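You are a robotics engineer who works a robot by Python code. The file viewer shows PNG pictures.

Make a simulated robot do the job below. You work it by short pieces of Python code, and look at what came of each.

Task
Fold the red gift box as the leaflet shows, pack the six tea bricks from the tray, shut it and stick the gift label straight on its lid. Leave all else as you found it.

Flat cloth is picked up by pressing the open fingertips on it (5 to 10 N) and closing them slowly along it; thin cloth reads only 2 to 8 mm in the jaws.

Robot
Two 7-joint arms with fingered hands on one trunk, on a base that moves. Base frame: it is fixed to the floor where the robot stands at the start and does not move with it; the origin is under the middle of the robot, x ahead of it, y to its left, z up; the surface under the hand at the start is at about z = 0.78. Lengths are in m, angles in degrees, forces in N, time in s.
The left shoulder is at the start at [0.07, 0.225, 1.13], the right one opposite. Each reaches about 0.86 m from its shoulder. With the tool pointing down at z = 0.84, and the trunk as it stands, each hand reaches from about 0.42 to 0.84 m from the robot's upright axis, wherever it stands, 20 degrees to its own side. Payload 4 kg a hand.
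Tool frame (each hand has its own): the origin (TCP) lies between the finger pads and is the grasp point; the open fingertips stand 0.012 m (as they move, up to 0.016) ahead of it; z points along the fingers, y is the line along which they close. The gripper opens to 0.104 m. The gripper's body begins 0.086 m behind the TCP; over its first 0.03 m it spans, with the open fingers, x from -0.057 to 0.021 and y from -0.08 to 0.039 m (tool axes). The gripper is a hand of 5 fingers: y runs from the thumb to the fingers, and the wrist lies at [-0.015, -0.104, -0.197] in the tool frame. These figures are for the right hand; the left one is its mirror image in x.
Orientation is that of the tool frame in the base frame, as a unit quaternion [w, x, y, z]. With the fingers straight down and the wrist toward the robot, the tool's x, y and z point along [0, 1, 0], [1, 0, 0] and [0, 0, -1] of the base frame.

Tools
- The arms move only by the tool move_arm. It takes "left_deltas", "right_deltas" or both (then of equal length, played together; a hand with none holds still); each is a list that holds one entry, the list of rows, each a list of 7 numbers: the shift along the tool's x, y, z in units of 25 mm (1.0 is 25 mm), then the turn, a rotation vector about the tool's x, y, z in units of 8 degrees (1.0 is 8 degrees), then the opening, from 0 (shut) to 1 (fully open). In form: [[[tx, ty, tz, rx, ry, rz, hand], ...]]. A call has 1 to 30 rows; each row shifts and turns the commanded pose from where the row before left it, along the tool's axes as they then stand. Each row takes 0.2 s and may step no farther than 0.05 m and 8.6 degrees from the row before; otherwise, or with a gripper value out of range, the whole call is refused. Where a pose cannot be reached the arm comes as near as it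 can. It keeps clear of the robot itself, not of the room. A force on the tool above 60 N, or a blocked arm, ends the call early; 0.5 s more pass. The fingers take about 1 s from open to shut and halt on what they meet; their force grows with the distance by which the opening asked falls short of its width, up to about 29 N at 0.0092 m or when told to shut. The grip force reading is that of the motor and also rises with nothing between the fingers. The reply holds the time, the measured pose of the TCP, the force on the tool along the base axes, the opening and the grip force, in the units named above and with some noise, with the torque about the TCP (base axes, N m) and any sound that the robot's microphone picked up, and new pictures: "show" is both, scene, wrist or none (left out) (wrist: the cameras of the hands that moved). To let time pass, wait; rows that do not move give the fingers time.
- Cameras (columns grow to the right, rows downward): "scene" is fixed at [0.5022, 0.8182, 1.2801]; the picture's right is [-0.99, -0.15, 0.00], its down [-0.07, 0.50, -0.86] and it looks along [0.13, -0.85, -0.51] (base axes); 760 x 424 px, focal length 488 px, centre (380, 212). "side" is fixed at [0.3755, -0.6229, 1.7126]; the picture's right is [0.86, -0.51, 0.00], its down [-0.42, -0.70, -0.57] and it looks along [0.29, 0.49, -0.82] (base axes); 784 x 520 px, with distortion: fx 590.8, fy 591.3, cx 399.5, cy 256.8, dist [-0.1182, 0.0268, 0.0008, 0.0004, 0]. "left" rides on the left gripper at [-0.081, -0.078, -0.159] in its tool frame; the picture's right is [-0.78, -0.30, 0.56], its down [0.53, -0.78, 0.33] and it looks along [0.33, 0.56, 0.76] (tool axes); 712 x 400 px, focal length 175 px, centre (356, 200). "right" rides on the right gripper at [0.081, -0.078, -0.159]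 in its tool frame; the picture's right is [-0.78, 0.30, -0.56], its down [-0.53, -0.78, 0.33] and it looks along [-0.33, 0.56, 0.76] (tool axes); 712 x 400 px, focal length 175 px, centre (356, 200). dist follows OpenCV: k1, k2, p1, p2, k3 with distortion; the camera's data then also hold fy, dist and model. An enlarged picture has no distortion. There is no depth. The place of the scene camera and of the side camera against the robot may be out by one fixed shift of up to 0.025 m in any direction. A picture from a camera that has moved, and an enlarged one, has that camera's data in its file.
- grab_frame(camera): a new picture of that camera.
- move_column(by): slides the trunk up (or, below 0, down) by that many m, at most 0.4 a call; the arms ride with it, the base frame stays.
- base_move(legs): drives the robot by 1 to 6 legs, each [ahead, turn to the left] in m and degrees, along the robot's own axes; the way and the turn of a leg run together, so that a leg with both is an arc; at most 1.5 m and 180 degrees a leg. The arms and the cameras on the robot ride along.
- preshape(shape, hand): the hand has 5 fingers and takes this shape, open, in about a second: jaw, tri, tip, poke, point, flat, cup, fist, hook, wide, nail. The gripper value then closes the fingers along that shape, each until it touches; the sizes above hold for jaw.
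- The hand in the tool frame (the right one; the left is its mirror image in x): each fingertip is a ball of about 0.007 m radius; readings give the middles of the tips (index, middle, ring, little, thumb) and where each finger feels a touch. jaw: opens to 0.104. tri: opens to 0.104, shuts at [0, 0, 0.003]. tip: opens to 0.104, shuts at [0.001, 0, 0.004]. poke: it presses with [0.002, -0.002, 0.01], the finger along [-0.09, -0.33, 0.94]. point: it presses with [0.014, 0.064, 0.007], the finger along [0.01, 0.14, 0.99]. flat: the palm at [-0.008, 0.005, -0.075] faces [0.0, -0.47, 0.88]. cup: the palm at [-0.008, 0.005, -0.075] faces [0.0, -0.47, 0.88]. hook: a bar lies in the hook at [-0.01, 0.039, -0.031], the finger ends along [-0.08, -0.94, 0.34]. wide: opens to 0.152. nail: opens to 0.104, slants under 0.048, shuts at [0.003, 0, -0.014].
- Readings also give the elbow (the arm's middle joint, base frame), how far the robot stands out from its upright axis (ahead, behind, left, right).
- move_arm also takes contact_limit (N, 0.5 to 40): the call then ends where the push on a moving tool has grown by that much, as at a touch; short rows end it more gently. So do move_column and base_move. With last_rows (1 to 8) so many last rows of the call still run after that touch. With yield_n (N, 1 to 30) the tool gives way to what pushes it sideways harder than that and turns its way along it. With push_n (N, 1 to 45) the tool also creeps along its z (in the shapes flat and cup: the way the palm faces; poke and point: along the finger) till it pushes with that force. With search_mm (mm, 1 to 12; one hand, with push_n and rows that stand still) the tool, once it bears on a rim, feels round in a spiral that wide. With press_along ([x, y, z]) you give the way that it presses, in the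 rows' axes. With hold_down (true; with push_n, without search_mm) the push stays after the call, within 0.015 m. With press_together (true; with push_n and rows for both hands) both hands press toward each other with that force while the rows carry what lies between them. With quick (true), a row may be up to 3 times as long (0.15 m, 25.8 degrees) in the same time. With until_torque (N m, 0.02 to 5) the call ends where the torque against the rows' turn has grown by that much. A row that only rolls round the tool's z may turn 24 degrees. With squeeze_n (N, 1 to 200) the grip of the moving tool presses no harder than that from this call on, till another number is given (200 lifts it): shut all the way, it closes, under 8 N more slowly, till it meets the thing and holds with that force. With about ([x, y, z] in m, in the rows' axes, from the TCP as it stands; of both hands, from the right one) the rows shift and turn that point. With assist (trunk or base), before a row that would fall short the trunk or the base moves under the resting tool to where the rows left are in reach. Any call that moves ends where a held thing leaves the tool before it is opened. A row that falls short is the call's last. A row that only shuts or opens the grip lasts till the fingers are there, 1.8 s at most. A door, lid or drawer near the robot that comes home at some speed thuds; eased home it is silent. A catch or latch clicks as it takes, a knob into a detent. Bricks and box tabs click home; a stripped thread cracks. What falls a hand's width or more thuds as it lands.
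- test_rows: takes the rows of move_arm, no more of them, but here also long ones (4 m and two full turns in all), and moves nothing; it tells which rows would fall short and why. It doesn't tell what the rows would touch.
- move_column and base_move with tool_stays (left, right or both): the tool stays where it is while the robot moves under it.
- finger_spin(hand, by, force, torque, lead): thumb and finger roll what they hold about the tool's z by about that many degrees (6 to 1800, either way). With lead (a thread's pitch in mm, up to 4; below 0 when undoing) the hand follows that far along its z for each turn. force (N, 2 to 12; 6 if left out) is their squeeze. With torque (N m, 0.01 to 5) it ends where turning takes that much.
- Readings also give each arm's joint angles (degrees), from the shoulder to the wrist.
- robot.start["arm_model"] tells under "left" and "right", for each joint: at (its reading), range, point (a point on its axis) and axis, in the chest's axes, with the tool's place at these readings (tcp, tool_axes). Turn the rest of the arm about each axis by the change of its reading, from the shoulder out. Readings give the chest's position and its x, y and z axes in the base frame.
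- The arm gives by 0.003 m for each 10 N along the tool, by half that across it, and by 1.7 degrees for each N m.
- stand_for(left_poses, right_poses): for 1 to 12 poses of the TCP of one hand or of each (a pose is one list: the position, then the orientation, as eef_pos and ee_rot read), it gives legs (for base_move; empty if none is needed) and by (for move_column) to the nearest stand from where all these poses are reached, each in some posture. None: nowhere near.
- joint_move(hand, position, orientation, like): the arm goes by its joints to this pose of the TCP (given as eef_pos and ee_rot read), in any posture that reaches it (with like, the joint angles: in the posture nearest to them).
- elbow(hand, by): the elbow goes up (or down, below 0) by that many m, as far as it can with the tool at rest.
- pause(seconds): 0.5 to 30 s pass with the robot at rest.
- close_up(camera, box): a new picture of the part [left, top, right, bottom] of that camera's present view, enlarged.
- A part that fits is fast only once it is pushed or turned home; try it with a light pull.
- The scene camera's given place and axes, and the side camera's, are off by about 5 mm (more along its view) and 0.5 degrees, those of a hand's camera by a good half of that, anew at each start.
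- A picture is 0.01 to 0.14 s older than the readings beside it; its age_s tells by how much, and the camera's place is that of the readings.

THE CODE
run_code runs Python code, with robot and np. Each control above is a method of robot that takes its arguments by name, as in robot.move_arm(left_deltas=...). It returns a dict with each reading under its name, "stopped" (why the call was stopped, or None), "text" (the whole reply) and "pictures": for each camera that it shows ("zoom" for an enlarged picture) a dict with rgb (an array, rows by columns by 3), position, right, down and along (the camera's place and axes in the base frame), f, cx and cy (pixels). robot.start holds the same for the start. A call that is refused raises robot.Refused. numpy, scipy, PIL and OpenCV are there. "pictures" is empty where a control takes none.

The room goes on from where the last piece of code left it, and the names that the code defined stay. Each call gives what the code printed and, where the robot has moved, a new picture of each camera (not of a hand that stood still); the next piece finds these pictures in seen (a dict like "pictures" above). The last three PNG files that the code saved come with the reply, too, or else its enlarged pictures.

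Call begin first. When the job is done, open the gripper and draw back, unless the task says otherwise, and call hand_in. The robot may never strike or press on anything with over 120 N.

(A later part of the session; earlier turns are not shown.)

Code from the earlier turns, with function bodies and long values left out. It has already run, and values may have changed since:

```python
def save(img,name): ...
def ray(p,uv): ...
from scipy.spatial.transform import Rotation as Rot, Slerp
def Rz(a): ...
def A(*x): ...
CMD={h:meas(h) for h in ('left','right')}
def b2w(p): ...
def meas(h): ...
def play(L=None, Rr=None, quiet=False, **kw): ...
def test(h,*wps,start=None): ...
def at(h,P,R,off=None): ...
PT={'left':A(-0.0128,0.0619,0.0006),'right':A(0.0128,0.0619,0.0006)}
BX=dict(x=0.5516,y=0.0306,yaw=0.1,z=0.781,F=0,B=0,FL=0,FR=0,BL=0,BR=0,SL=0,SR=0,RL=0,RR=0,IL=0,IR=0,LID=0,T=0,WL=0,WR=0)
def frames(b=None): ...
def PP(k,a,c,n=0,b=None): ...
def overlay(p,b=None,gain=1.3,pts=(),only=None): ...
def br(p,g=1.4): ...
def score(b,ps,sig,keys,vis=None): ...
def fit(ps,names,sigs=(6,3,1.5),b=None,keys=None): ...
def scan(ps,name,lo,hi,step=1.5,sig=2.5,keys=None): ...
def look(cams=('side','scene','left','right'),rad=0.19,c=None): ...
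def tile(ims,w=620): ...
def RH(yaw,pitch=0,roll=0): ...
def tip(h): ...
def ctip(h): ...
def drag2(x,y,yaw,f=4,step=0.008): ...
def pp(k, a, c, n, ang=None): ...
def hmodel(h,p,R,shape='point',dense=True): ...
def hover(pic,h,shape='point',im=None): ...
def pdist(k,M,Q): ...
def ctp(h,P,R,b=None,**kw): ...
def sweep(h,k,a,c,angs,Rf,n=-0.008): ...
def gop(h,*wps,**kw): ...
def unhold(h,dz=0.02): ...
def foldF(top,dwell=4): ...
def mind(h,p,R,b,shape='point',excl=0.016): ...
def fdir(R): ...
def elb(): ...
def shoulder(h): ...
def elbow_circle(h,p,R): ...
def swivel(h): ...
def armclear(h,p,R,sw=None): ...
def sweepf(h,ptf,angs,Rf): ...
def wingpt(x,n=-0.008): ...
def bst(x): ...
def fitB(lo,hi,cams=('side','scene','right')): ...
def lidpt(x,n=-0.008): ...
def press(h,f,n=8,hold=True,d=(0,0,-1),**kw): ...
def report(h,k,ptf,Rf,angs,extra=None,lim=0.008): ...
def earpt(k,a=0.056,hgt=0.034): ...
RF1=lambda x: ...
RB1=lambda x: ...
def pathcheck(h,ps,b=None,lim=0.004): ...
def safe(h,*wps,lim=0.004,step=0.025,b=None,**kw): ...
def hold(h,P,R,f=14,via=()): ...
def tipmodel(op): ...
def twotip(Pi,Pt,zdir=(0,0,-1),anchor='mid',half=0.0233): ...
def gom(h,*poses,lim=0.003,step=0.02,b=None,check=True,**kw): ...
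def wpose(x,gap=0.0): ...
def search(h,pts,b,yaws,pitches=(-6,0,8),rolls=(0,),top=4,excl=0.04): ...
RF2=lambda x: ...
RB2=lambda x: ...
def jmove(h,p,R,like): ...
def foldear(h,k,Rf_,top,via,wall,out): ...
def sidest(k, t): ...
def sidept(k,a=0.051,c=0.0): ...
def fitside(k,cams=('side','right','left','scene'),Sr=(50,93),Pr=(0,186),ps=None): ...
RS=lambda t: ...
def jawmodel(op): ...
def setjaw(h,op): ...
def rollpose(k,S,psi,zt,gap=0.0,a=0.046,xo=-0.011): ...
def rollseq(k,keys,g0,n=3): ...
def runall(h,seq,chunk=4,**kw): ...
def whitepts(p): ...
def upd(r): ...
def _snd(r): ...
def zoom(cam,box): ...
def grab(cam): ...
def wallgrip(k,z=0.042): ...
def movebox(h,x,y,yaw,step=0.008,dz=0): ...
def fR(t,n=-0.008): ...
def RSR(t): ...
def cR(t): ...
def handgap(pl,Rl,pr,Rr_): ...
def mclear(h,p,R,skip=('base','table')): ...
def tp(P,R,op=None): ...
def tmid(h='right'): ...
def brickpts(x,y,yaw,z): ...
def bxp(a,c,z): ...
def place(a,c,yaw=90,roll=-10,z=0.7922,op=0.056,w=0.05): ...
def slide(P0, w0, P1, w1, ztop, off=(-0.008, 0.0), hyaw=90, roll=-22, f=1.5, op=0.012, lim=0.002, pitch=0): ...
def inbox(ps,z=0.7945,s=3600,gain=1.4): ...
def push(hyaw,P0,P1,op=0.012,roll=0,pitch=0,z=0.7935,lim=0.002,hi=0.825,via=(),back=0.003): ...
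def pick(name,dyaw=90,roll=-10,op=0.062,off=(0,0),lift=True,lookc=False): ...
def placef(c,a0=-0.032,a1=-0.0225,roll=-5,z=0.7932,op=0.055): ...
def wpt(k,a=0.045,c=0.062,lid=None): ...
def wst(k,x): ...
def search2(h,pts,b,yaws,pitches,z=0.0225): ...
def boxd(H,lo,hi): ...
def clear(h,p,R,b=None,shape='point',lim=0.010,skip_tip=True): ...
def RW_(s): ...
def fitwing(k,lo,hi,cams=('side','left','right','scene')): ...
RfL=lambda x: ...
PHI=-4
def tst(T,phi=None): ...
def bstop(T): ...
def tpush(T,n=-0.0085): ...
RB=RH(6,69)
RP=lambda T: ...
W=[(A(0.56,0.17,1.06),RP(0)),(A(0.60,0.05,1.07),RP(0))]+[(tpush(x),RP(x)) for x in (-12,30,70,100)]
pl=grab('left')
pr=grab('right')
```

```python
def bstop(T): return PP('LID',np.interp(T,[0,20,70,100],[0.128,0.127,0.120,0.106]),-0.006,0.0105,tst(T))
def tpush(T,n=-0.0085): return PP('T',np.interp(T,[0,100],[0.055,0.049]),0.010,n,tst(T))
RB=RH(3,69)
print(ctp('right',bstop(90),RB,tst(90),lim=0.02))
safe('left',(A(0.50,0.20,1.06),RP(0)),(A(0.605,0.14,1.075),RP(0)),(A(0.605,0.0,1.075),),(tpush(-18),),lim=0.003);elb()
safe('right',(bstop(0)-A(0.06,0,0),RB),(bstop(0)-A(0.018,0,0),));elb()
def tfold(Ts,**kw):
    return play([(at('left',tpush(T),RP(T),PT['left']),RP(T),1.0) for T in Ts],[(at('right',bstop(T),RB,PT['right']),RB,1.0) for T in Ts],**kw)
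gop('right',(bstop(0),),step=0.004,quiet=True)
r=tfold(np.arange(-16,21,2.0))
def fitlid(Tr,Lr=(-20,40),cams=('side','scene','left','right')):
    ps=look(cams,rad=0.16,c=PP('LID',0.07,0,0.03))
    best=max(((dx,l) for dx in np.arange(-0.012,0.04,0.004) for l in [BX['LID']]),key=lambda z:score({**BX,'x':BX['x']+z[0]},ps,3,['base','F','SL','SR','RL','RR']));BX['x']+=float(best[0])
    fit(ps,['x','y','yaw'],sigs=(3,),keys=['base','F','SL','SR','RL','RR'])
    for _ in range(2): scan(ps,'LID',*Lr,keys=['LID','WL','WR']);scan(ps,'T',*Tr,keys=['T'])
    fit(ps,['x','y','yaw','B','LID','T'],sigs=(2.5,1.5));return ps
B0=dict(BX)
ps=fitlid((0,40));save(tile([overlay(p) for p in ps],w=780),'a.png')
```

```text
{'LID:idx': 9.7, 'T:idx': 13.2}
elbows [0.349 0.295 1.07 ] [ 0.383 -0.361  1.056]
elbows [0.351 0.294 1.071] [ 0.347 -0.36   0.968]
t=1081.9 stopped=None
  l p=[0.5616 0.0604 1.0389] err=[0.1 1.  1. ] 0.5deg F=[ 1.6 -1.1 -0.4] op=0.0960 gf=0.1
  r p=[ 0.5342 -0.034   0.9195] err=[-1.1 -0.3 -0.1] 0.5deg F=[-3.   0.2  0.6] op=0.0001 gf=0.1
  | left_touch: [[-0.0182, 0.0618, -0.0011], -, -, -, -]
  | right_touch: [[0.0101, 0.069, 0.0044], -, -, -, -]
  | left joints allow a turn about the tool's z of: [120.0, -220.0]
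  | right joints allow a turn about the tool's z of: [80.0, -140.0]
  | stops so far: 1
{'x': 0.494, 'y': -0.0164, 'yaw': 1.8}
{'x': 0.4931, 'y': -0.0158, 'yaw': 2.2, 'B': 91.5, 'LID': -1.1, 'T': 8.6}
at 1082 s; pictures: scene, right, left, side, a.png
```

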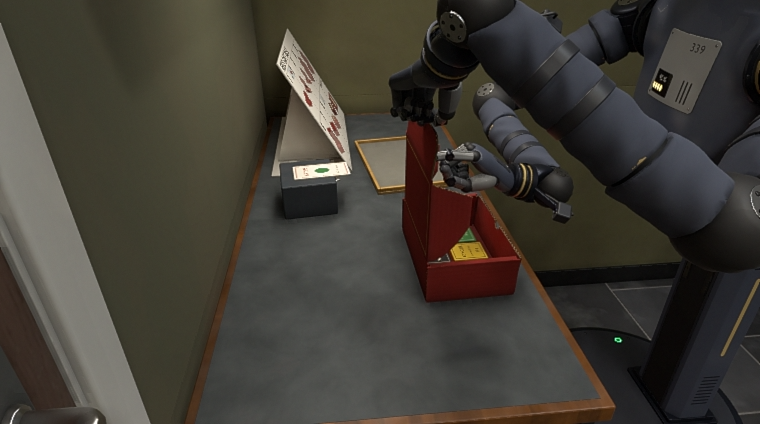

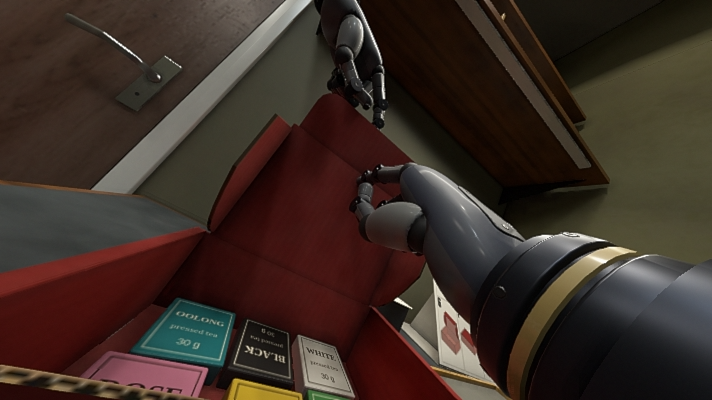

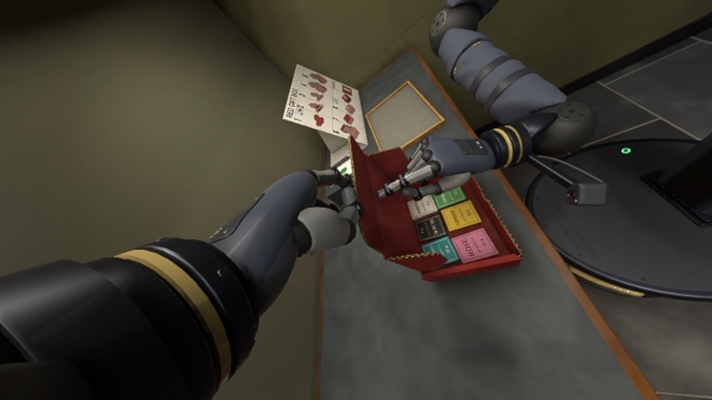

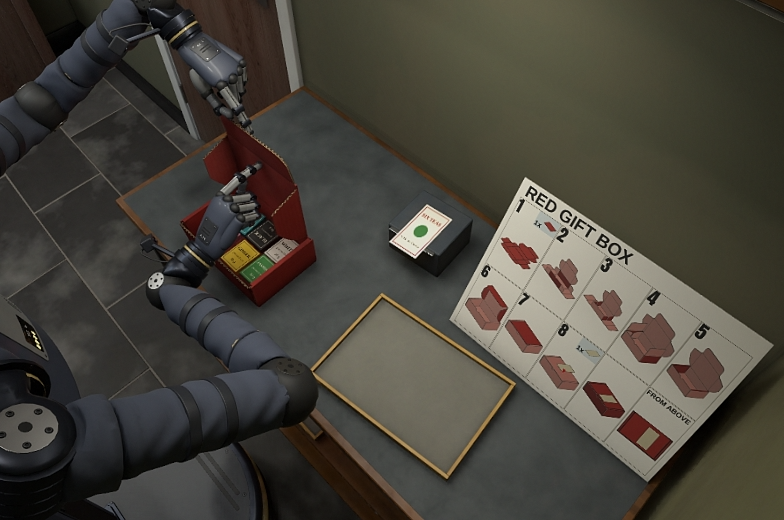

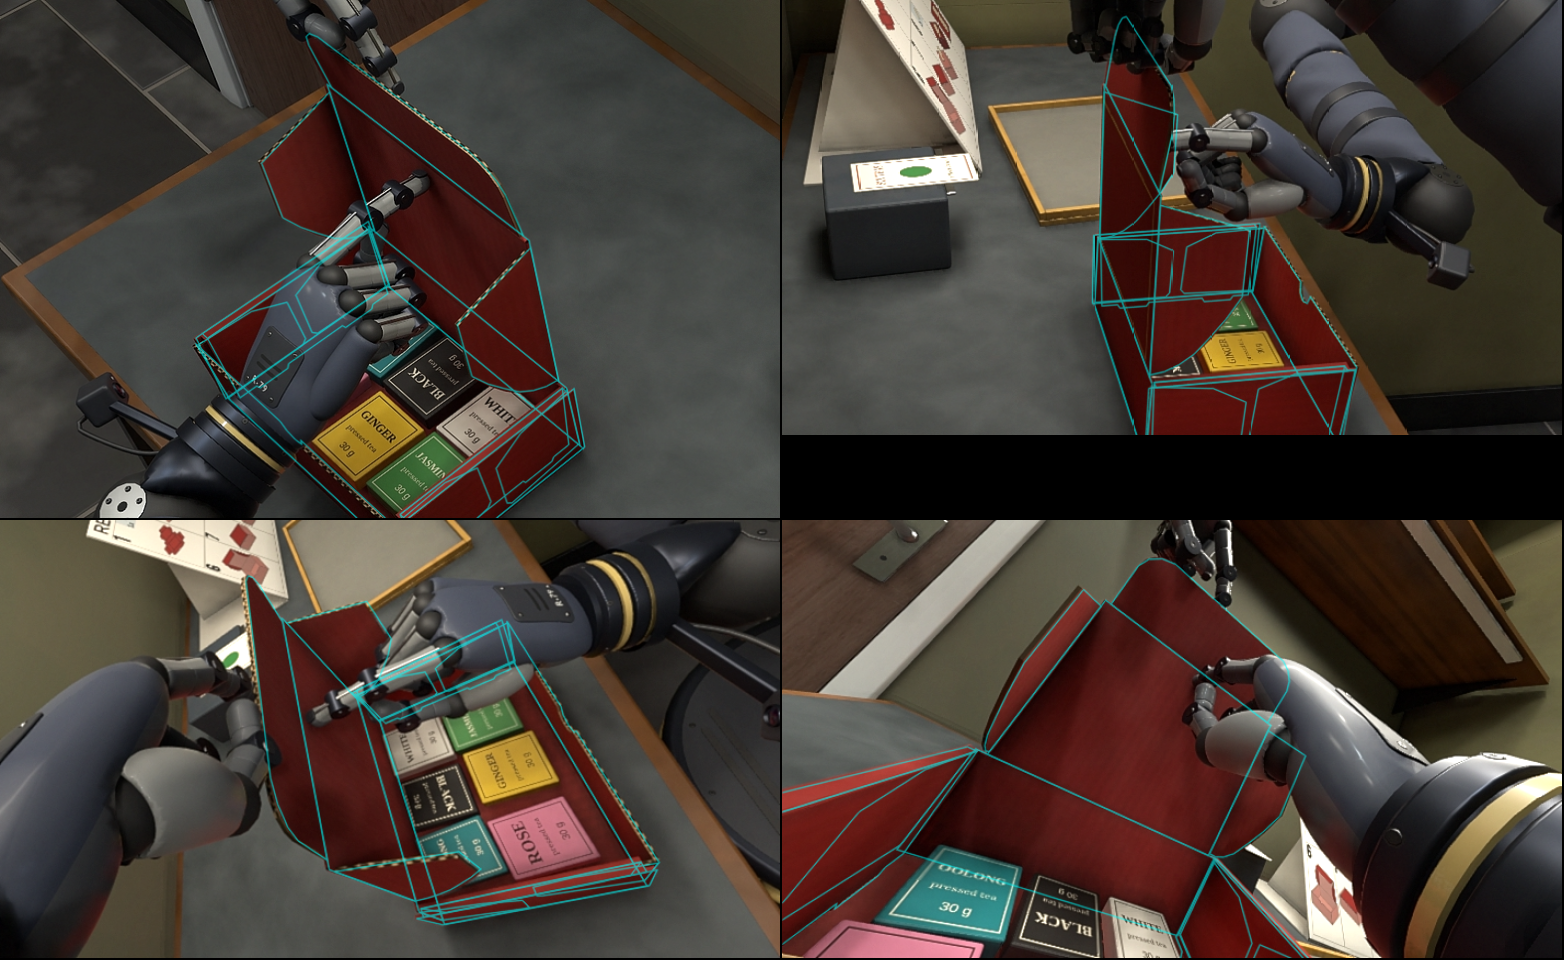

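```python
def tstep(dT,dr=-0.0012,dzb=-0.0012,dxb=0.0,wait=2.0,n=6):
    o=PP('T',0,0,0);ax=Rz(BX['yaw'])@A(0,1,0);Pl=ctip('left');Pr=ctip('right');Rl=CMD['left'][1];v=Pl-o;vy=ax*(v@ax);v=v-vy;L=[];R_=[]
    for t in np.arange(1,n+1)/n:
        w=Rot.from_rotvec(-ax*np.radians(dT*t)).apply(v);w*=1+dr*t/np.linalg.norm(v)
        L.append((at('left',o+vy+w,Rl,PT['left']),Rl,1.0));R_.append((at('right',Pr+A(dxb,0,dzb)*t,RB,PT['right']),RB,1.0))
    r=play(L,R_,quiet=True)
    r=upd(robot.pause(seconds=wait))
    ps=fitlid((BX['T']-6,BX['T']+dT+12),(BX['LID']-8,BX['LID']+14))
    M=frames();ql=np.linalg.inv(M['T'])@A(*tip('left'),1);qr=np.linalg.inv(M['LID'])@A(*tip('right'),1)
    print('  Fl',b2w(r['left_force']).round(1),'Fr',b2w(r['right_force']).round(1),'left on T',ql[:3].round(4),'right on LID',qr[:3].round(4))
    return ps
for i in range(3): ps=tstep(10)
save(tile([overlay(p) for p in ps],w=780),'a.png')
```

```text
{'x': 0.501, 'y': -0.0181, 'yaw': 4.7}
{'x': 0.5008, 'y': -0.0177, 'yaw': 4.6, 'B': 92.1, 'LID': 1.6, 'T': 14.5}
  Fl [ 3.5 -0.3  0.8] Fr [-3.9 -0.3 -0.1] left on T [ 0.055   0.0095 -0.0107] right on LID [ 0.1271 -0.0033  0.0078]
{'x': 0.5084, 'y': -0.0186, 'yaw': 6.4}
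{'x': 0.5083, 'y': -0.0185, 'yaw': 6.3, 'B': 92.3, 'LID': 4.2, 'T': 21.7}
  Fl [2.9 0.  1.3] Fr [-4.7 -0.1 -0.2] left on T [ 0.0529  0.0093 -0.0099] right on LID [ 0.1274 -0.0058  0.0097]
{'x': 0.5093, 'y': -0.0182, 'yaw': 6.6}
{'x': 0.5096, 'y': -0.0176, 'yaw': 6.7, 'B': 92.0, 'LID': 5.6, 'T': 26.7}
  Fl [3.  0.3 1.8] Fr [-4.7  0.1  0.9] left on T [ 0.0523  0.0097 -0.0089] right on LID [ 0.1276 -0.0063  0.0087]
at 1093 s; pictures: scene, right, left, side, a.png
```

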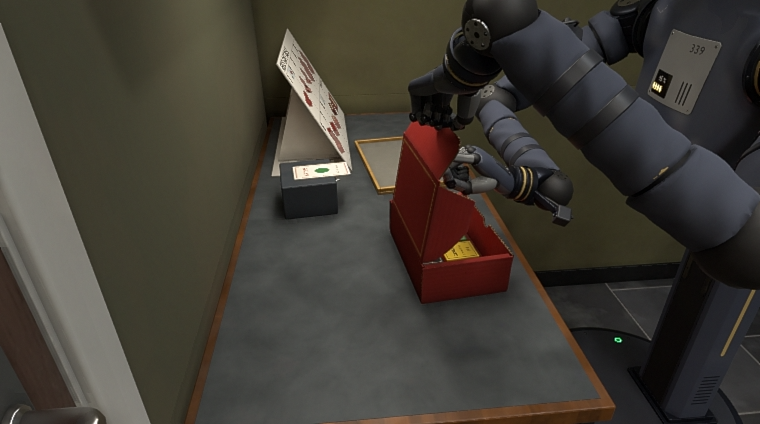

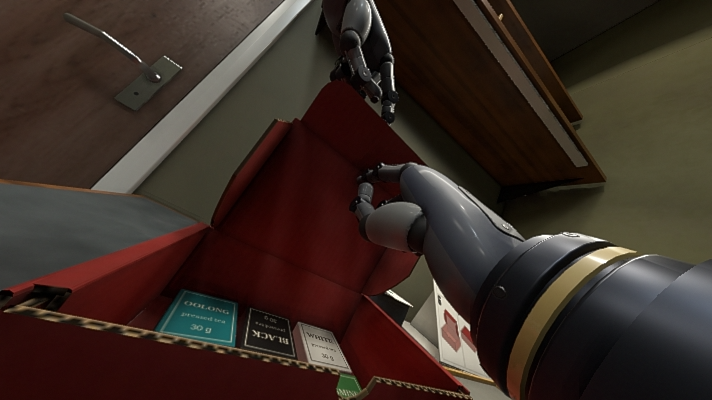

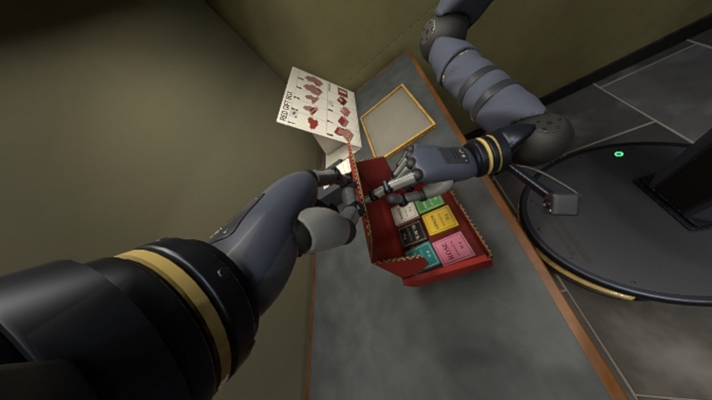

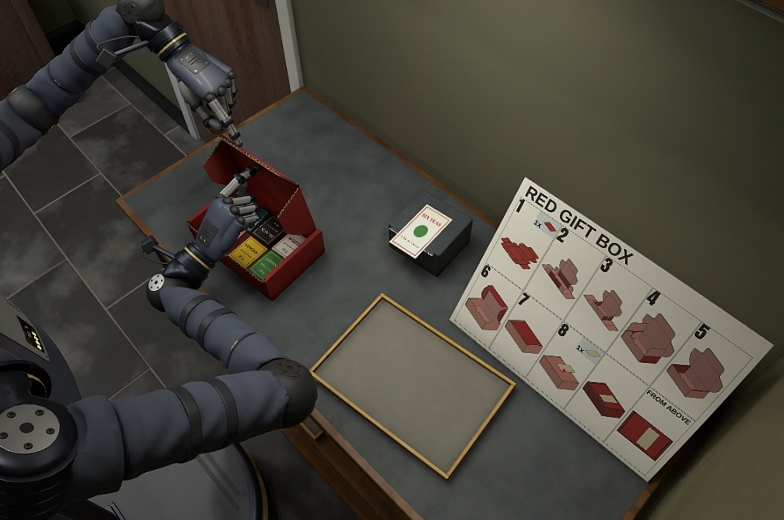

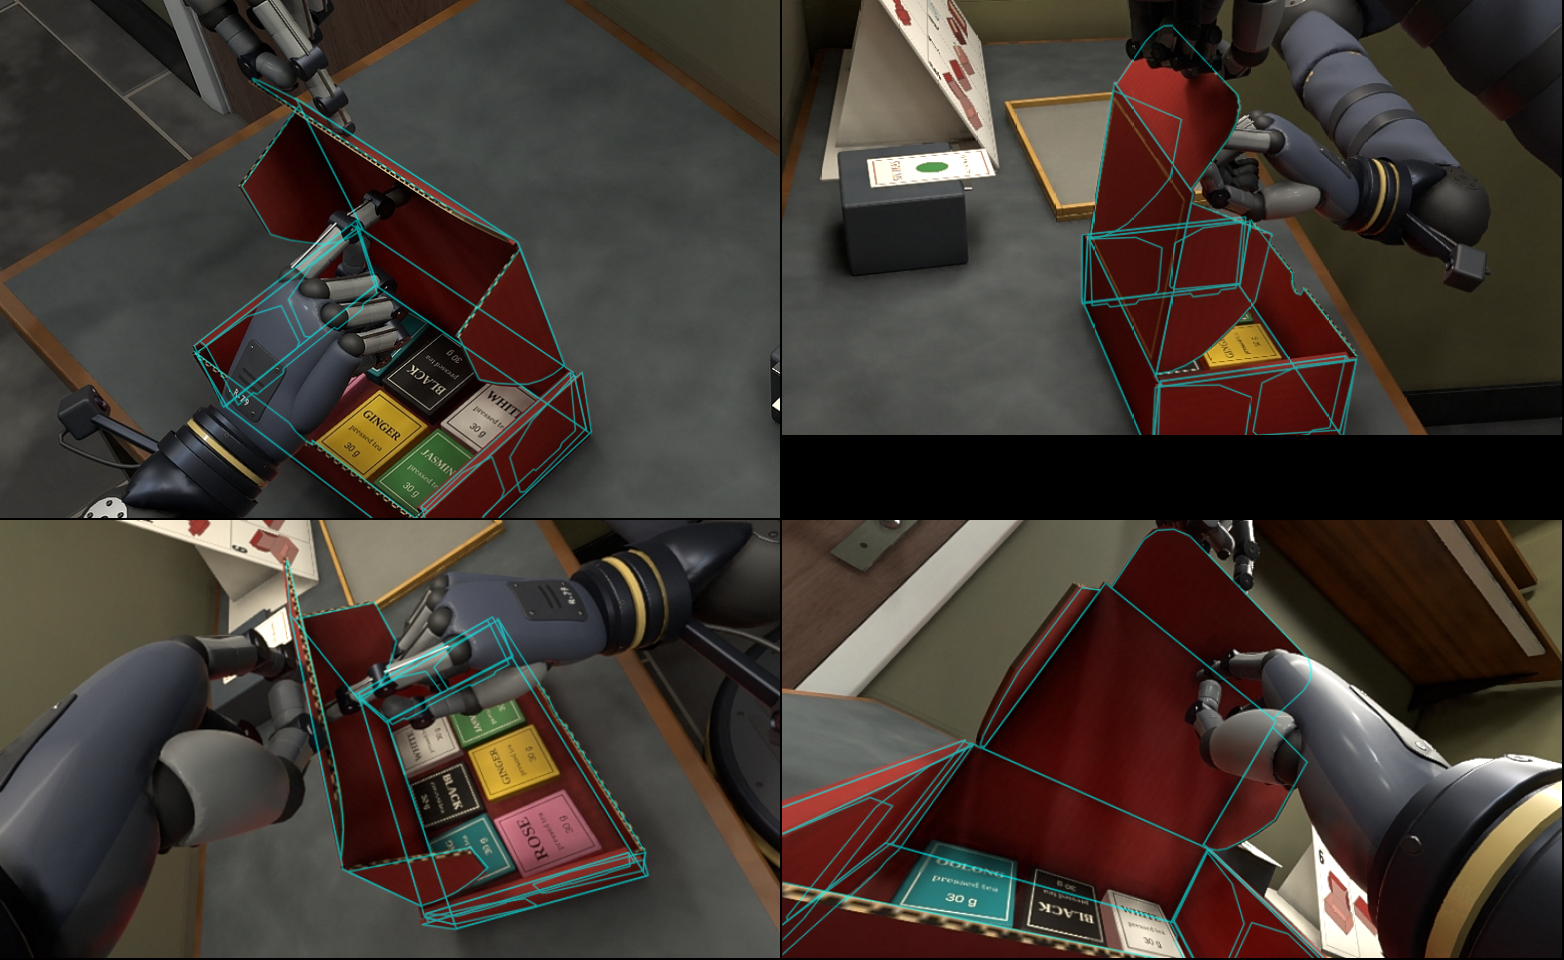

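```python
ax=Rz(BX['yaw'])@A(0,1,0)
gop('left',(ctip('left')-0.008*ax,),step=0.003,quiet=True)
for i in range(3): ps=tstep(12,dr=-0.001,dzb=-0.003)
fit(ps,['x','y','yaw','pitch'] if 'pitch' in BX else ['x','y','yaw'],sigs=(2,))
save(tile([overlay(p) for p in ps],w=780),'a.png')
```

```text
{'x': 0.5104, 'y': -0.0185, 'yaw': 6.5}
{'x': 0.5103, 'y': -0.0179, 'yaw': 6.5, 'B': 92.0, 'LID': 6.3, 'T': 36.8}
  Fl [ 2.5 -0.2  2.2] Fr [-4.3 -0.3 -0.1] left on T [ 0.0522  0.002  -0.0086] right on LID [ 0.1239 -0.0042  0.0083]
{'x': 0.5105, 'y': -0.0179, 'yaw': 6.4}
{'x': 0.5104, 'y': -0.0178, 'yaw': 6.4, 'B': 92.2, 'LID': 6.3, 'T': 46.2}
  Fl [1.4 1.  3.2] Fr [-3.4 -0.3  0.2] left on T [ 0.0502  0.0033 -0.0077] right on LID [ 0.1165 -0.0053  0.0094]
{'x': 0.5107, 'y': -0.0183, 'yaw': 6.4}
{'x': 0.5106, 'y': -0.0182, 'yaw': 6.5, 'B': 91.9, 'LID': 6.5, 'T': 58.4}
  Fl [2.4 0.1 3.7] Fr [-3.1 -1.1  1. ] left on T [ 0.0498  0.0039 -0.0082] right on LID [ 0.1167 -0.0052  0.0079]
{'x': 0.5107, 'y': -0.0182, 'yaw': 6.6}
at 1105 s; pictures: scene, right, left, side, a.png
```

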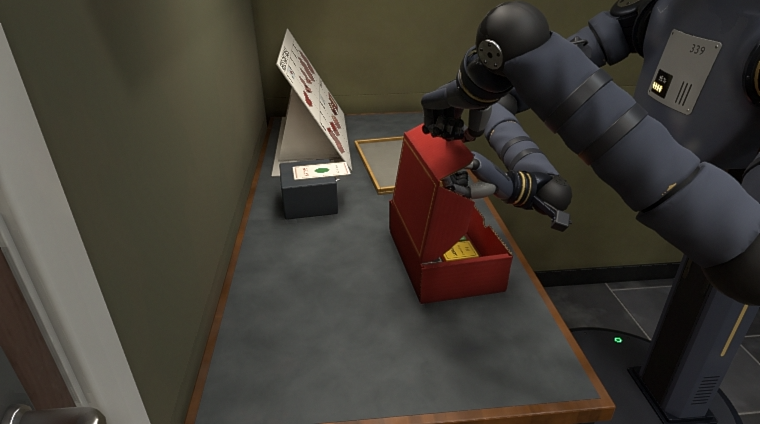

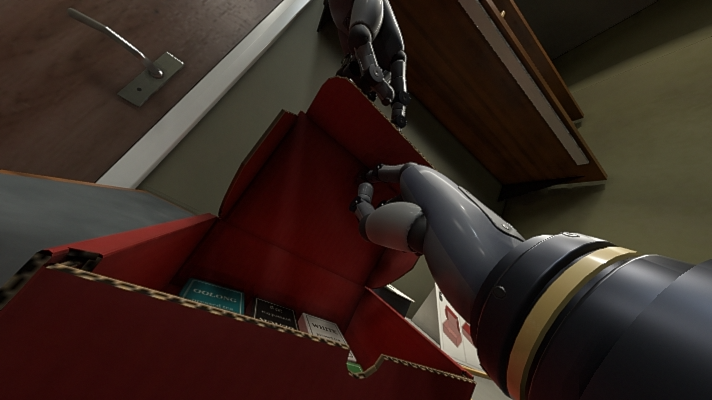

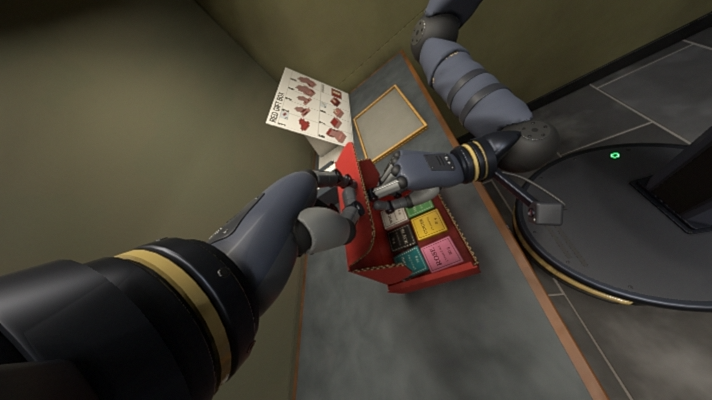

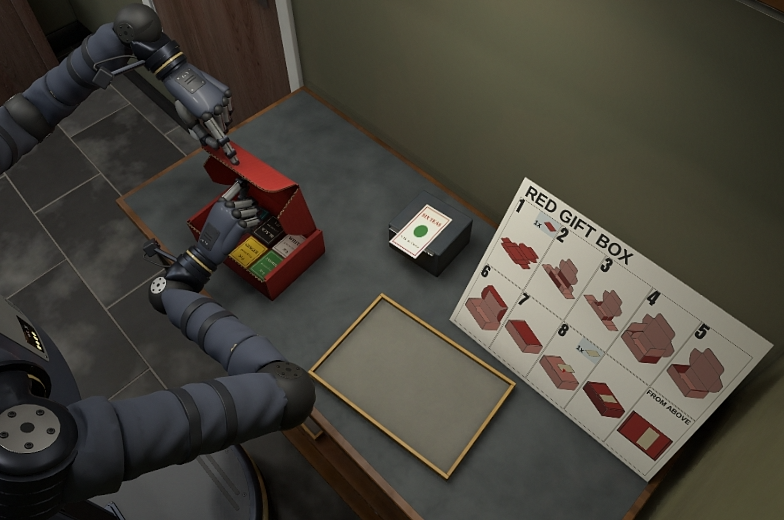

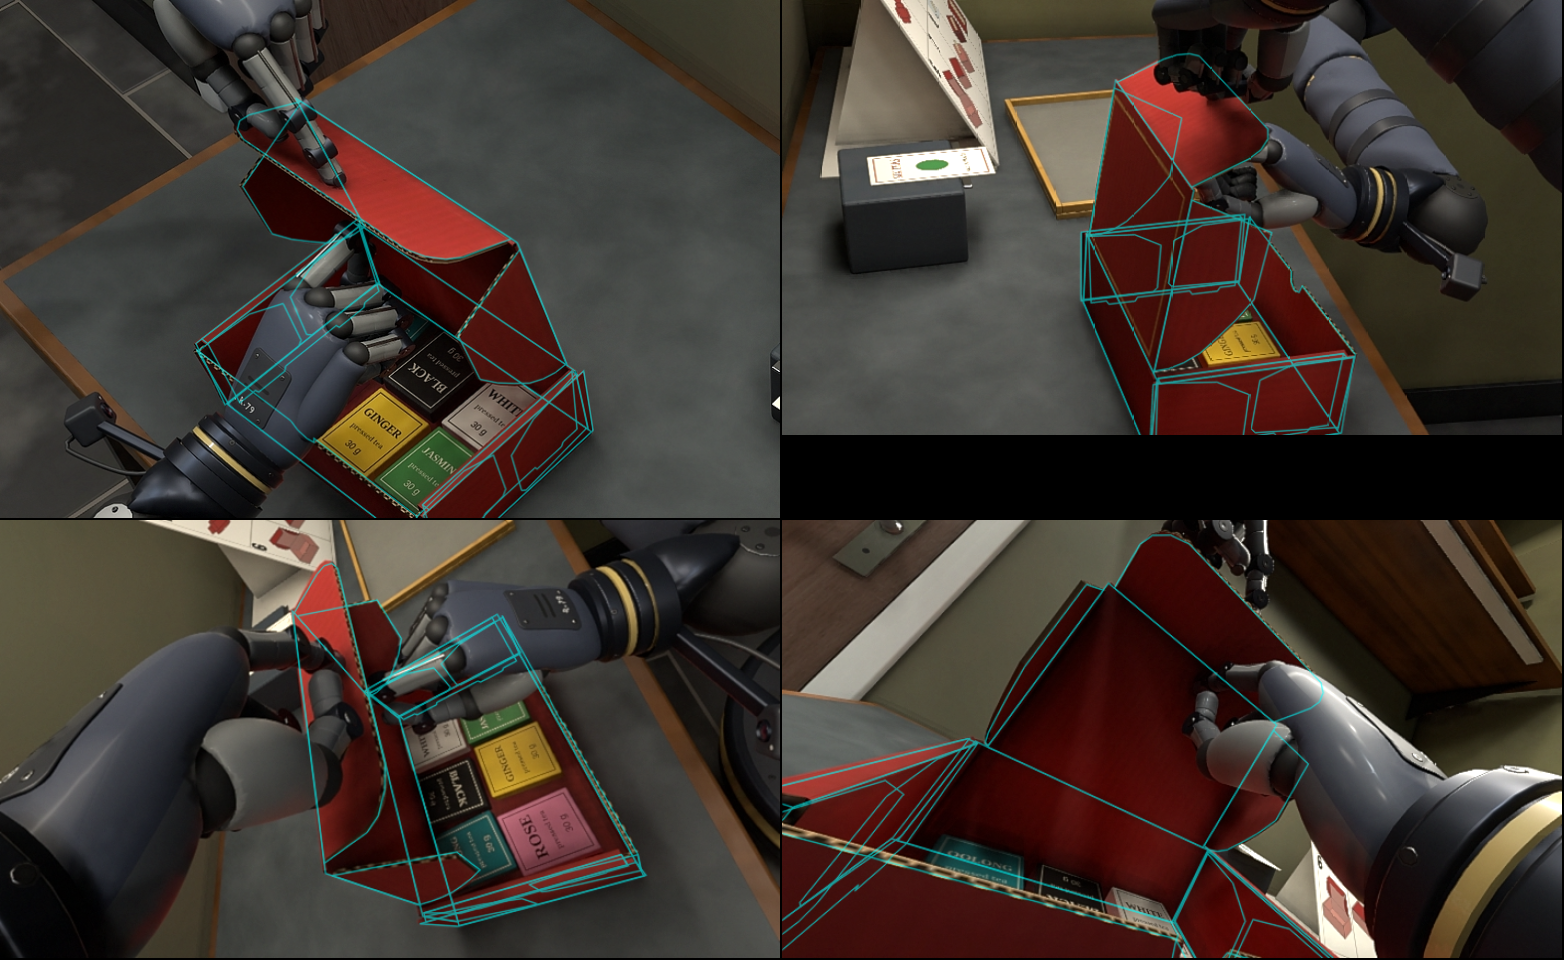

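```python
Pe=ctip('right')+A(0.002,0,-0.018)
print(ctp('right',Pe,RB,{**BX,'T':100},lim=0.015),armclear('right',at('right',Pe,RB,PT['right']),RB))
c=ctp('right',Pe,RB,{**BX,'T':100},lim=0.015)
if min(c.values())>2:
    for i in range(3): ps=tstep(13.5,dr=-0.0008,dzb=-0.006,dxb=0.0008)
    print(handgap(*meas('left'),*meas('right')))
    save(tile([overlay(p) for p in ps],w=780),'a.png')
```

```text
{'LID:idx': 5.3, 'T:idx': 4.5} {'elbow': array([ 0.323, -0.362,  0.935]), 'table': 0.05, 'reach': 0.45}
{'x': 0.5104, 'y': -0.0185, 'yaw': 6.5}
{'x': 0.5106, 'y': -0.0181, 'yaw': 6.5, 'B': 92.0, 'LID': 6.2, 'T': 70.6}
  Fl [1.1 1.2 3.4] Fr [-2.2 -0.3 -0.4] left on T [ 0.0487  0.0029 -0.0069] right on LID [ 0.1107 -0.0051  0.0095]
{'x': 0.5109, 'y': -0.0184, 'yaw': 6.4}
{'x': 0.5108, 'y': -0.0179, 'yaw': 6.6, 'B': 92.3, 'LID': 5.5, 'T': 83.6}
  Fl [-0.3  2.   2.8] Fr [-0.7 -1.  -1.2] left on T [ 0.0481  0.0013 -0.0055] right on LID [ 0.1019 -0.0068  0.0083]
{'x': 0.5109, 'y': -0.0182, 'yaw': 6.5}
{'x': 0.5109, 'y': -0.0177, 'yaw': 6.5, 'B': 92.4, 'LID': 5.3, 'T': 98.8}
  Fl [0.9 1.  3.2] Fr [-0.7 -0.7  0. ] left on T [ 0.0477  0.001  -0.007 ] right on LID [ 0.0972 -0.0044  0.008 ]
0.01244420917204681
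at 1116 s; pictures: scene, right, left, side, a.png
```

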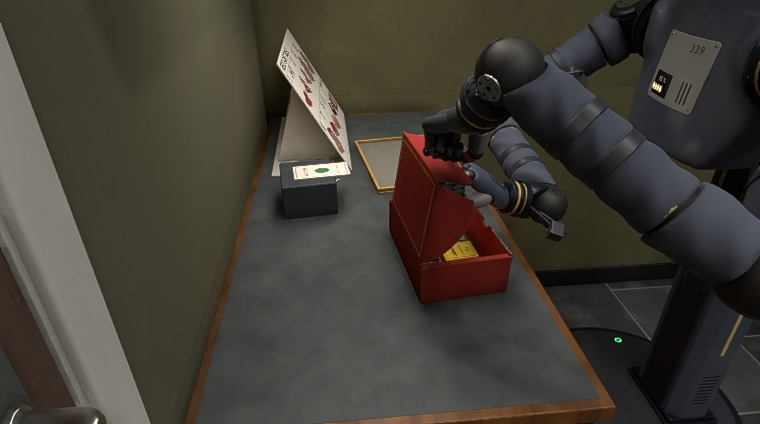

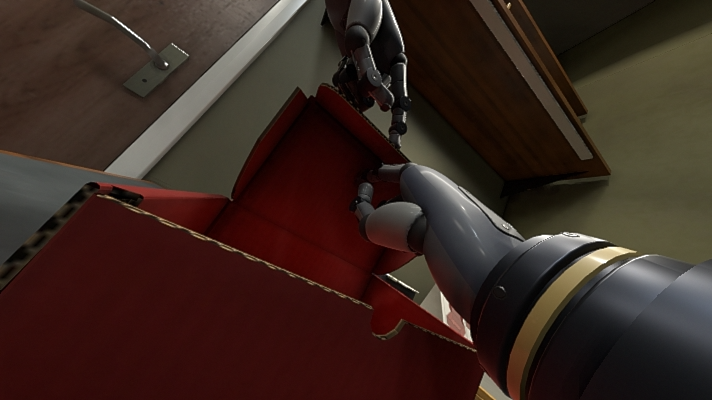

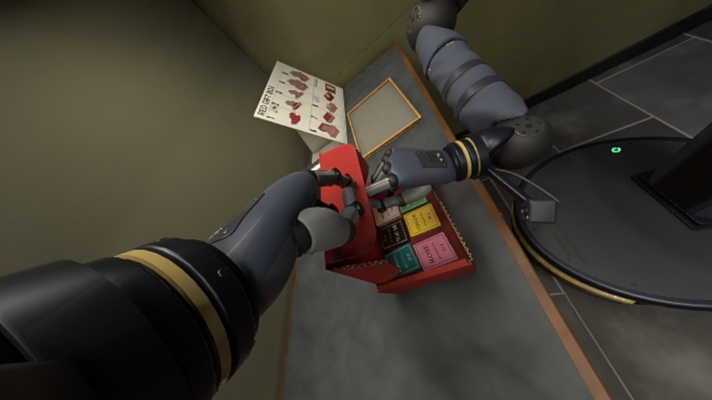

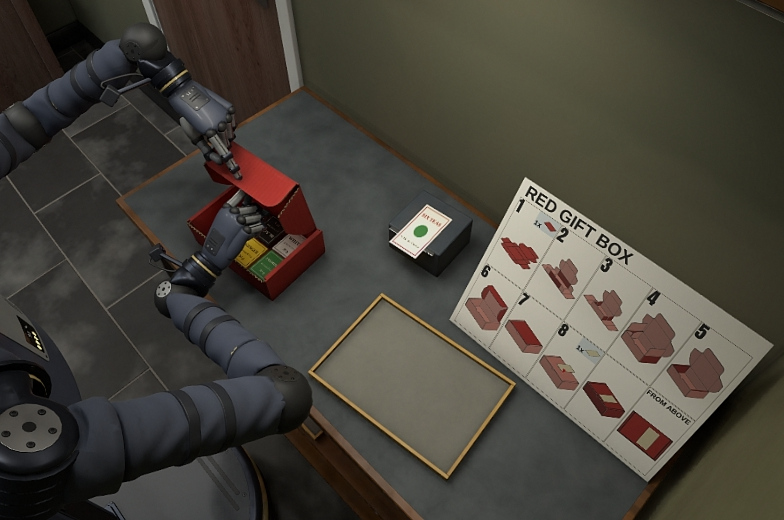

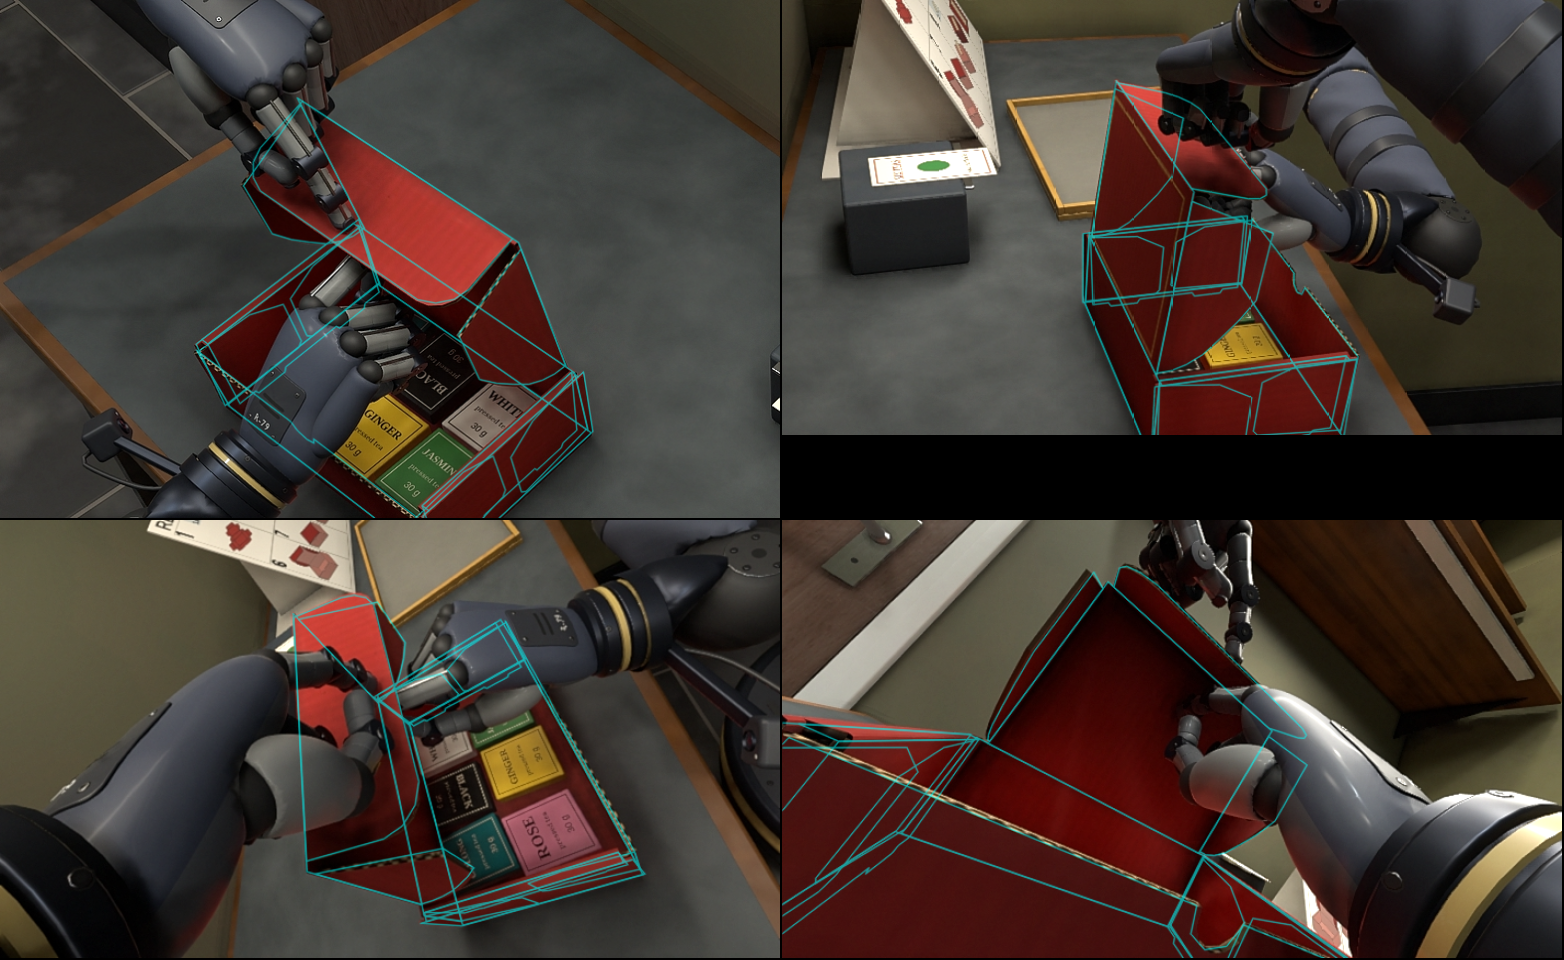

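```python
r=upd(robot.pause(seconds=4))
Pl=ctip('left');gop('left',(Pl+A(0,0,0.02),),(Pl+A(0.003,0,0.05),),step=0.006,quiet=True)
Pr=ctip('right');gop('right',(Pr+A(-0.03,0,0.003),),step=0.01,quiet=True)
r=upd(robot.pause(seconds=1.5))
ps=fitlid((55,100),(-10,15))
safe('right',(Pr+A(-0.09,-0.02,0.01),),(A(0.45,-0.16,0.97),RH(40,40)));elb()
ps=fitlid((55,100),(-10,15));fit(ps,['F','WL','WR'],sigs=(2,1.2))
save(tile([overlay(p) for p in ps],w=780),'a.png')
```

```text
{'x': 0.5104, 'y': -0.0184, 'yaw': 6.8}
{'x': 0.5101, 'y': -0.0181, 'yaw': 6.7, 'B': 90.9, 'LID': 2.3, 'T': 74.8}
elbows [0.31  0.337 1.036] [ 0.162 -0.628  1.084]
{'x': 0.5103, 'y': -0.0188, 'yaw': 6.8}
{'x': 0.51, 'y': -0.0182, 'yaw': 6.5, 'B': 90.9, 'LID': 2.1, 'T': 76.0}
{'F': 87.3, 'WL': 87.3, 'WR': 92.9}
at 1128 s; pictures: scene, right, left, side, a.png
```

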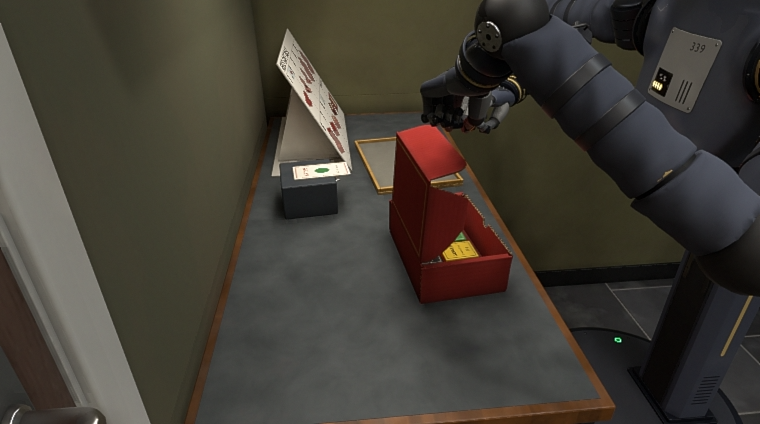

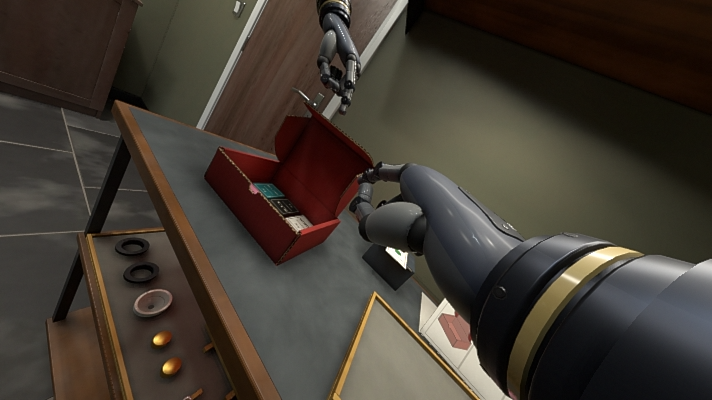

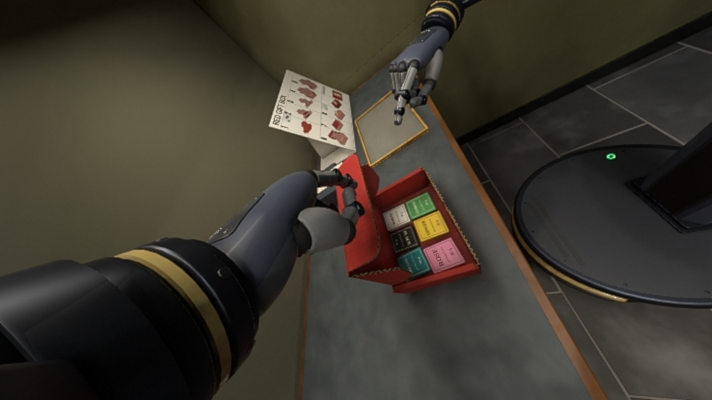

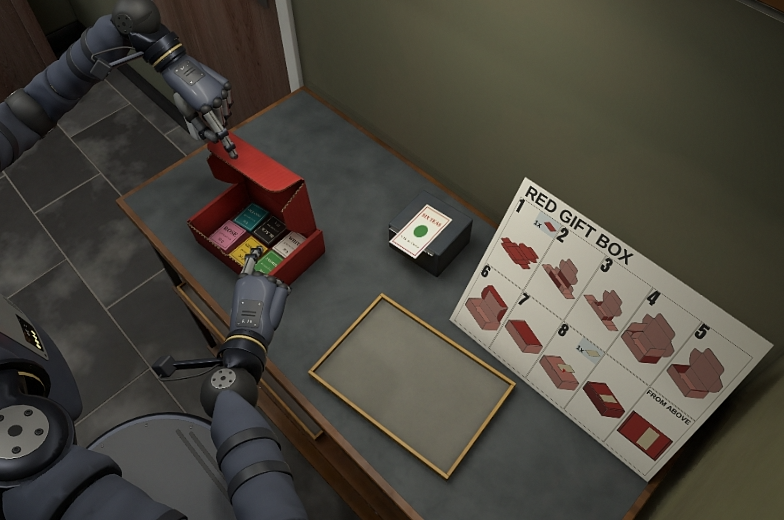

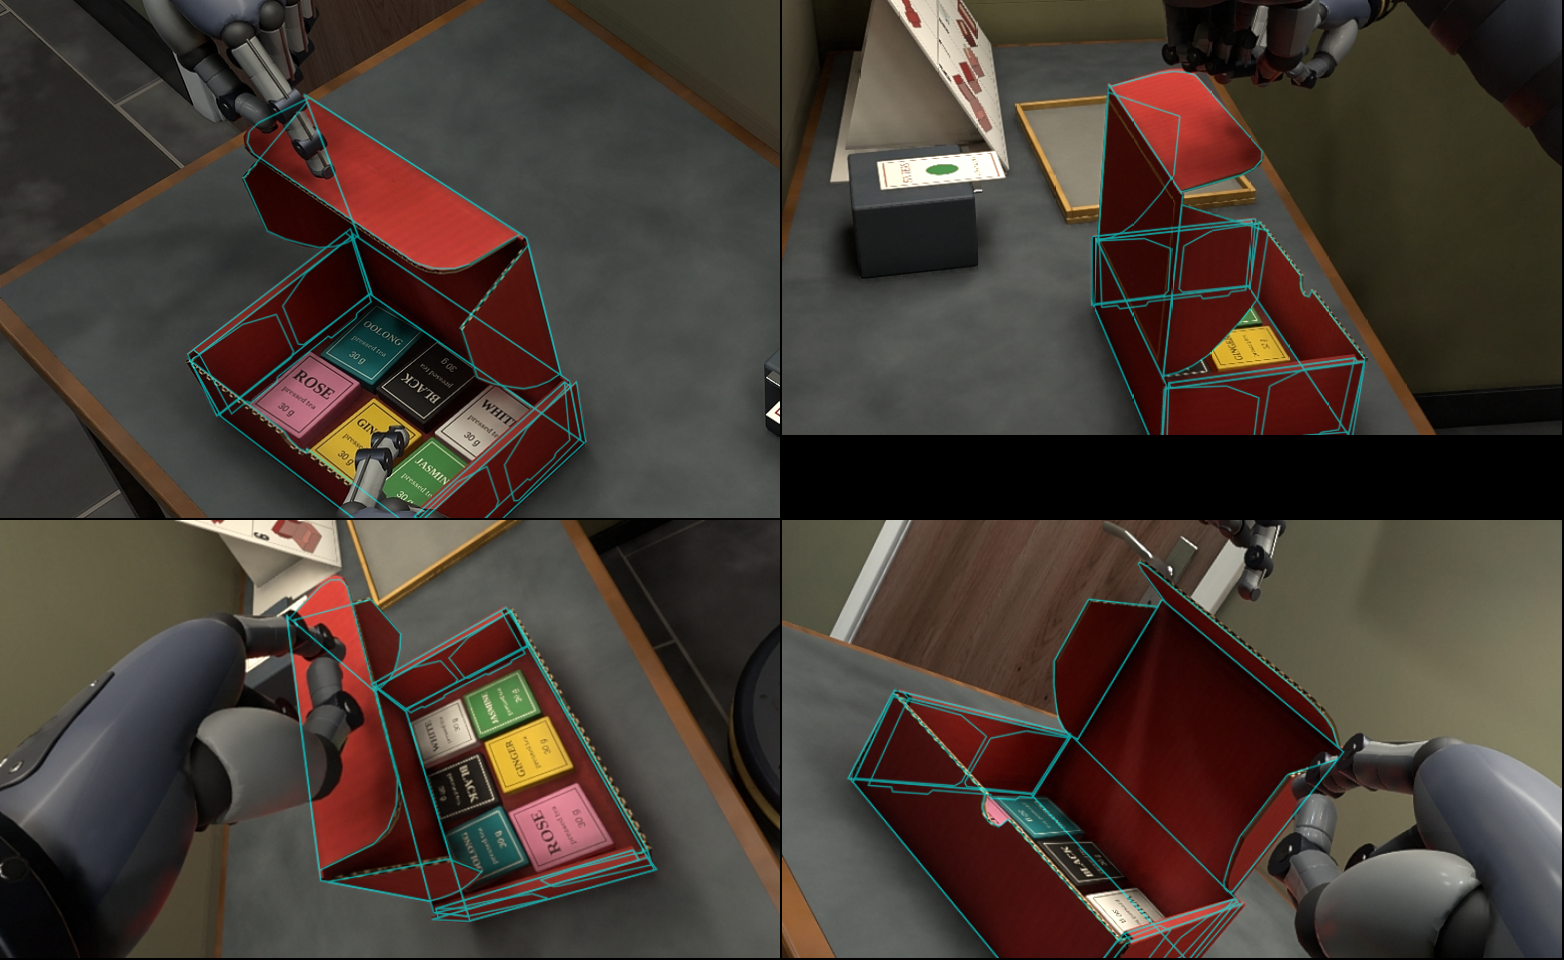

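```python
BX.update(WL=88.5,T=75.5)
def lst(phi): return {**BX,'LID':phi+90-BX['B']}
def lpt(phi): return PP('LID',np.interp(phi,[0,45],[0.131,0.122]),0.0,-0.008,lst(phi))
RA=lambda phi:RH(-74,np.interp(phi,[0,50],[0,10]),np.interp(phi,[0,40],[6,0]))
RF_=RH(BX['yaw']+12,16);PF=PP('base',-0.0716-0.001-0.0105,0.0,0.013)
print('front',PF.round(3),ctp('right',PF,RF_,lst(72),lim=0.012),armclear('right',at('right',PF,RF_,PT['right']),RF_))
for phi in (-4,3,15,30,45,60,72):
    b=lst(max(phi,3));pl=at('left',lpt(phi),RA(phi),PT['left'])
    print(phi,lpt(phi).round(3),ctp('left',lpt(phi),RA(phi),b,lim=0.008),round(handgap(pl,RA(phi),at('right',PF,RF_,PT['right']),RF_),3),armclear('left',pl,RA(phi)))
print(test('left',*[(at('left',lpt(x),RA(x),PT['left']),RA(x)) for x in (-4,30,72)])[:300])
print(test('right',(at('right',PF+A(-0.01,0,0.08),RF_,PT['right']),RF_),(at('right',PF,RF_,PT['right']),RF_))[:300])
```

```text
front [ 0.427 -0.028  0.794] {'F:idx': 5.3, 'T:idx': -1.7} {'elbow': array([ 0.375, -0.376,  1.045]), 'table': 0.159, 'reach': 0.323}
-4 [ 0.597 -0.008  0.98 ] {} 0.222 {'elbow': array([0.33 , 0.305, 1.035]), 'table': 0.197, 'reach': 0.495}
3 [ 0.581 -0.01   0.98 ] {'LID:idx': -1.2, 'T:idx': -1.2} 0.21 {'elbow': array([0.323, 0.313, 1.029]), 'table': 0.192, 'reach': 0.48}
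15 [ 0.555 -0.013  0.975] {'LID:idx': 0.6, 'T:idx': 1.1} 0.187 {'elbow': array([0.307, 0.326, 1.014]), 'table': 0.182, 'reach': 0.457}
30 [ 0.525 -0.016  0.962] {'LID:idx': 2.7, 'T:idx': 4.9} 0.156 {'elbow': array([0.283, 0.339, 0.994]), 'table': 0.171, 'reach': 0.432}
45 [ 0.5   -0.019  0.942] {'LID:idx': 4.4, 'T:thumb': 4.4} 0.124 {'elbow': array([0.257, 0.349, 0.972]), 'table': 0.164, 'reach': 0.41}
60 [ 0.479 -0.022  0.918] {'LID:idx': 5.6} 0.092 {'elbow': array([0.234, 0.354, 0.953]), 'table': 0.16, 'reach': 0.391}
72 [ 0.467 -0.023  0.895] {'LID:idx': 6.4} 0.068 {'elbow': array([0.218, 0.355, 0.941]), 'table': 0.155, 'reach': 0.383}
every row is in reach
left fingertips at the last pose, as now bent (base frame): [[0.458, 0.089, 0.897], [0.44, 0.169, 0.941], [0.452, 0.179, 0.946], [0.462, 0.186, 0.95], [0.437, 0.118, 0.918]]
right hand would fall short: row 1, 2, 3 (row 1: joint 4 at its end (1 is at the shoulder); short by 0.069 m and 13.0 degrees; another posture of the arm reaches the last pose; with assist the robot looks for a place from which the rows are in reach)
right fingertips at the last pose, as now bent (b
at 1128 s; pictures: scene, side
```

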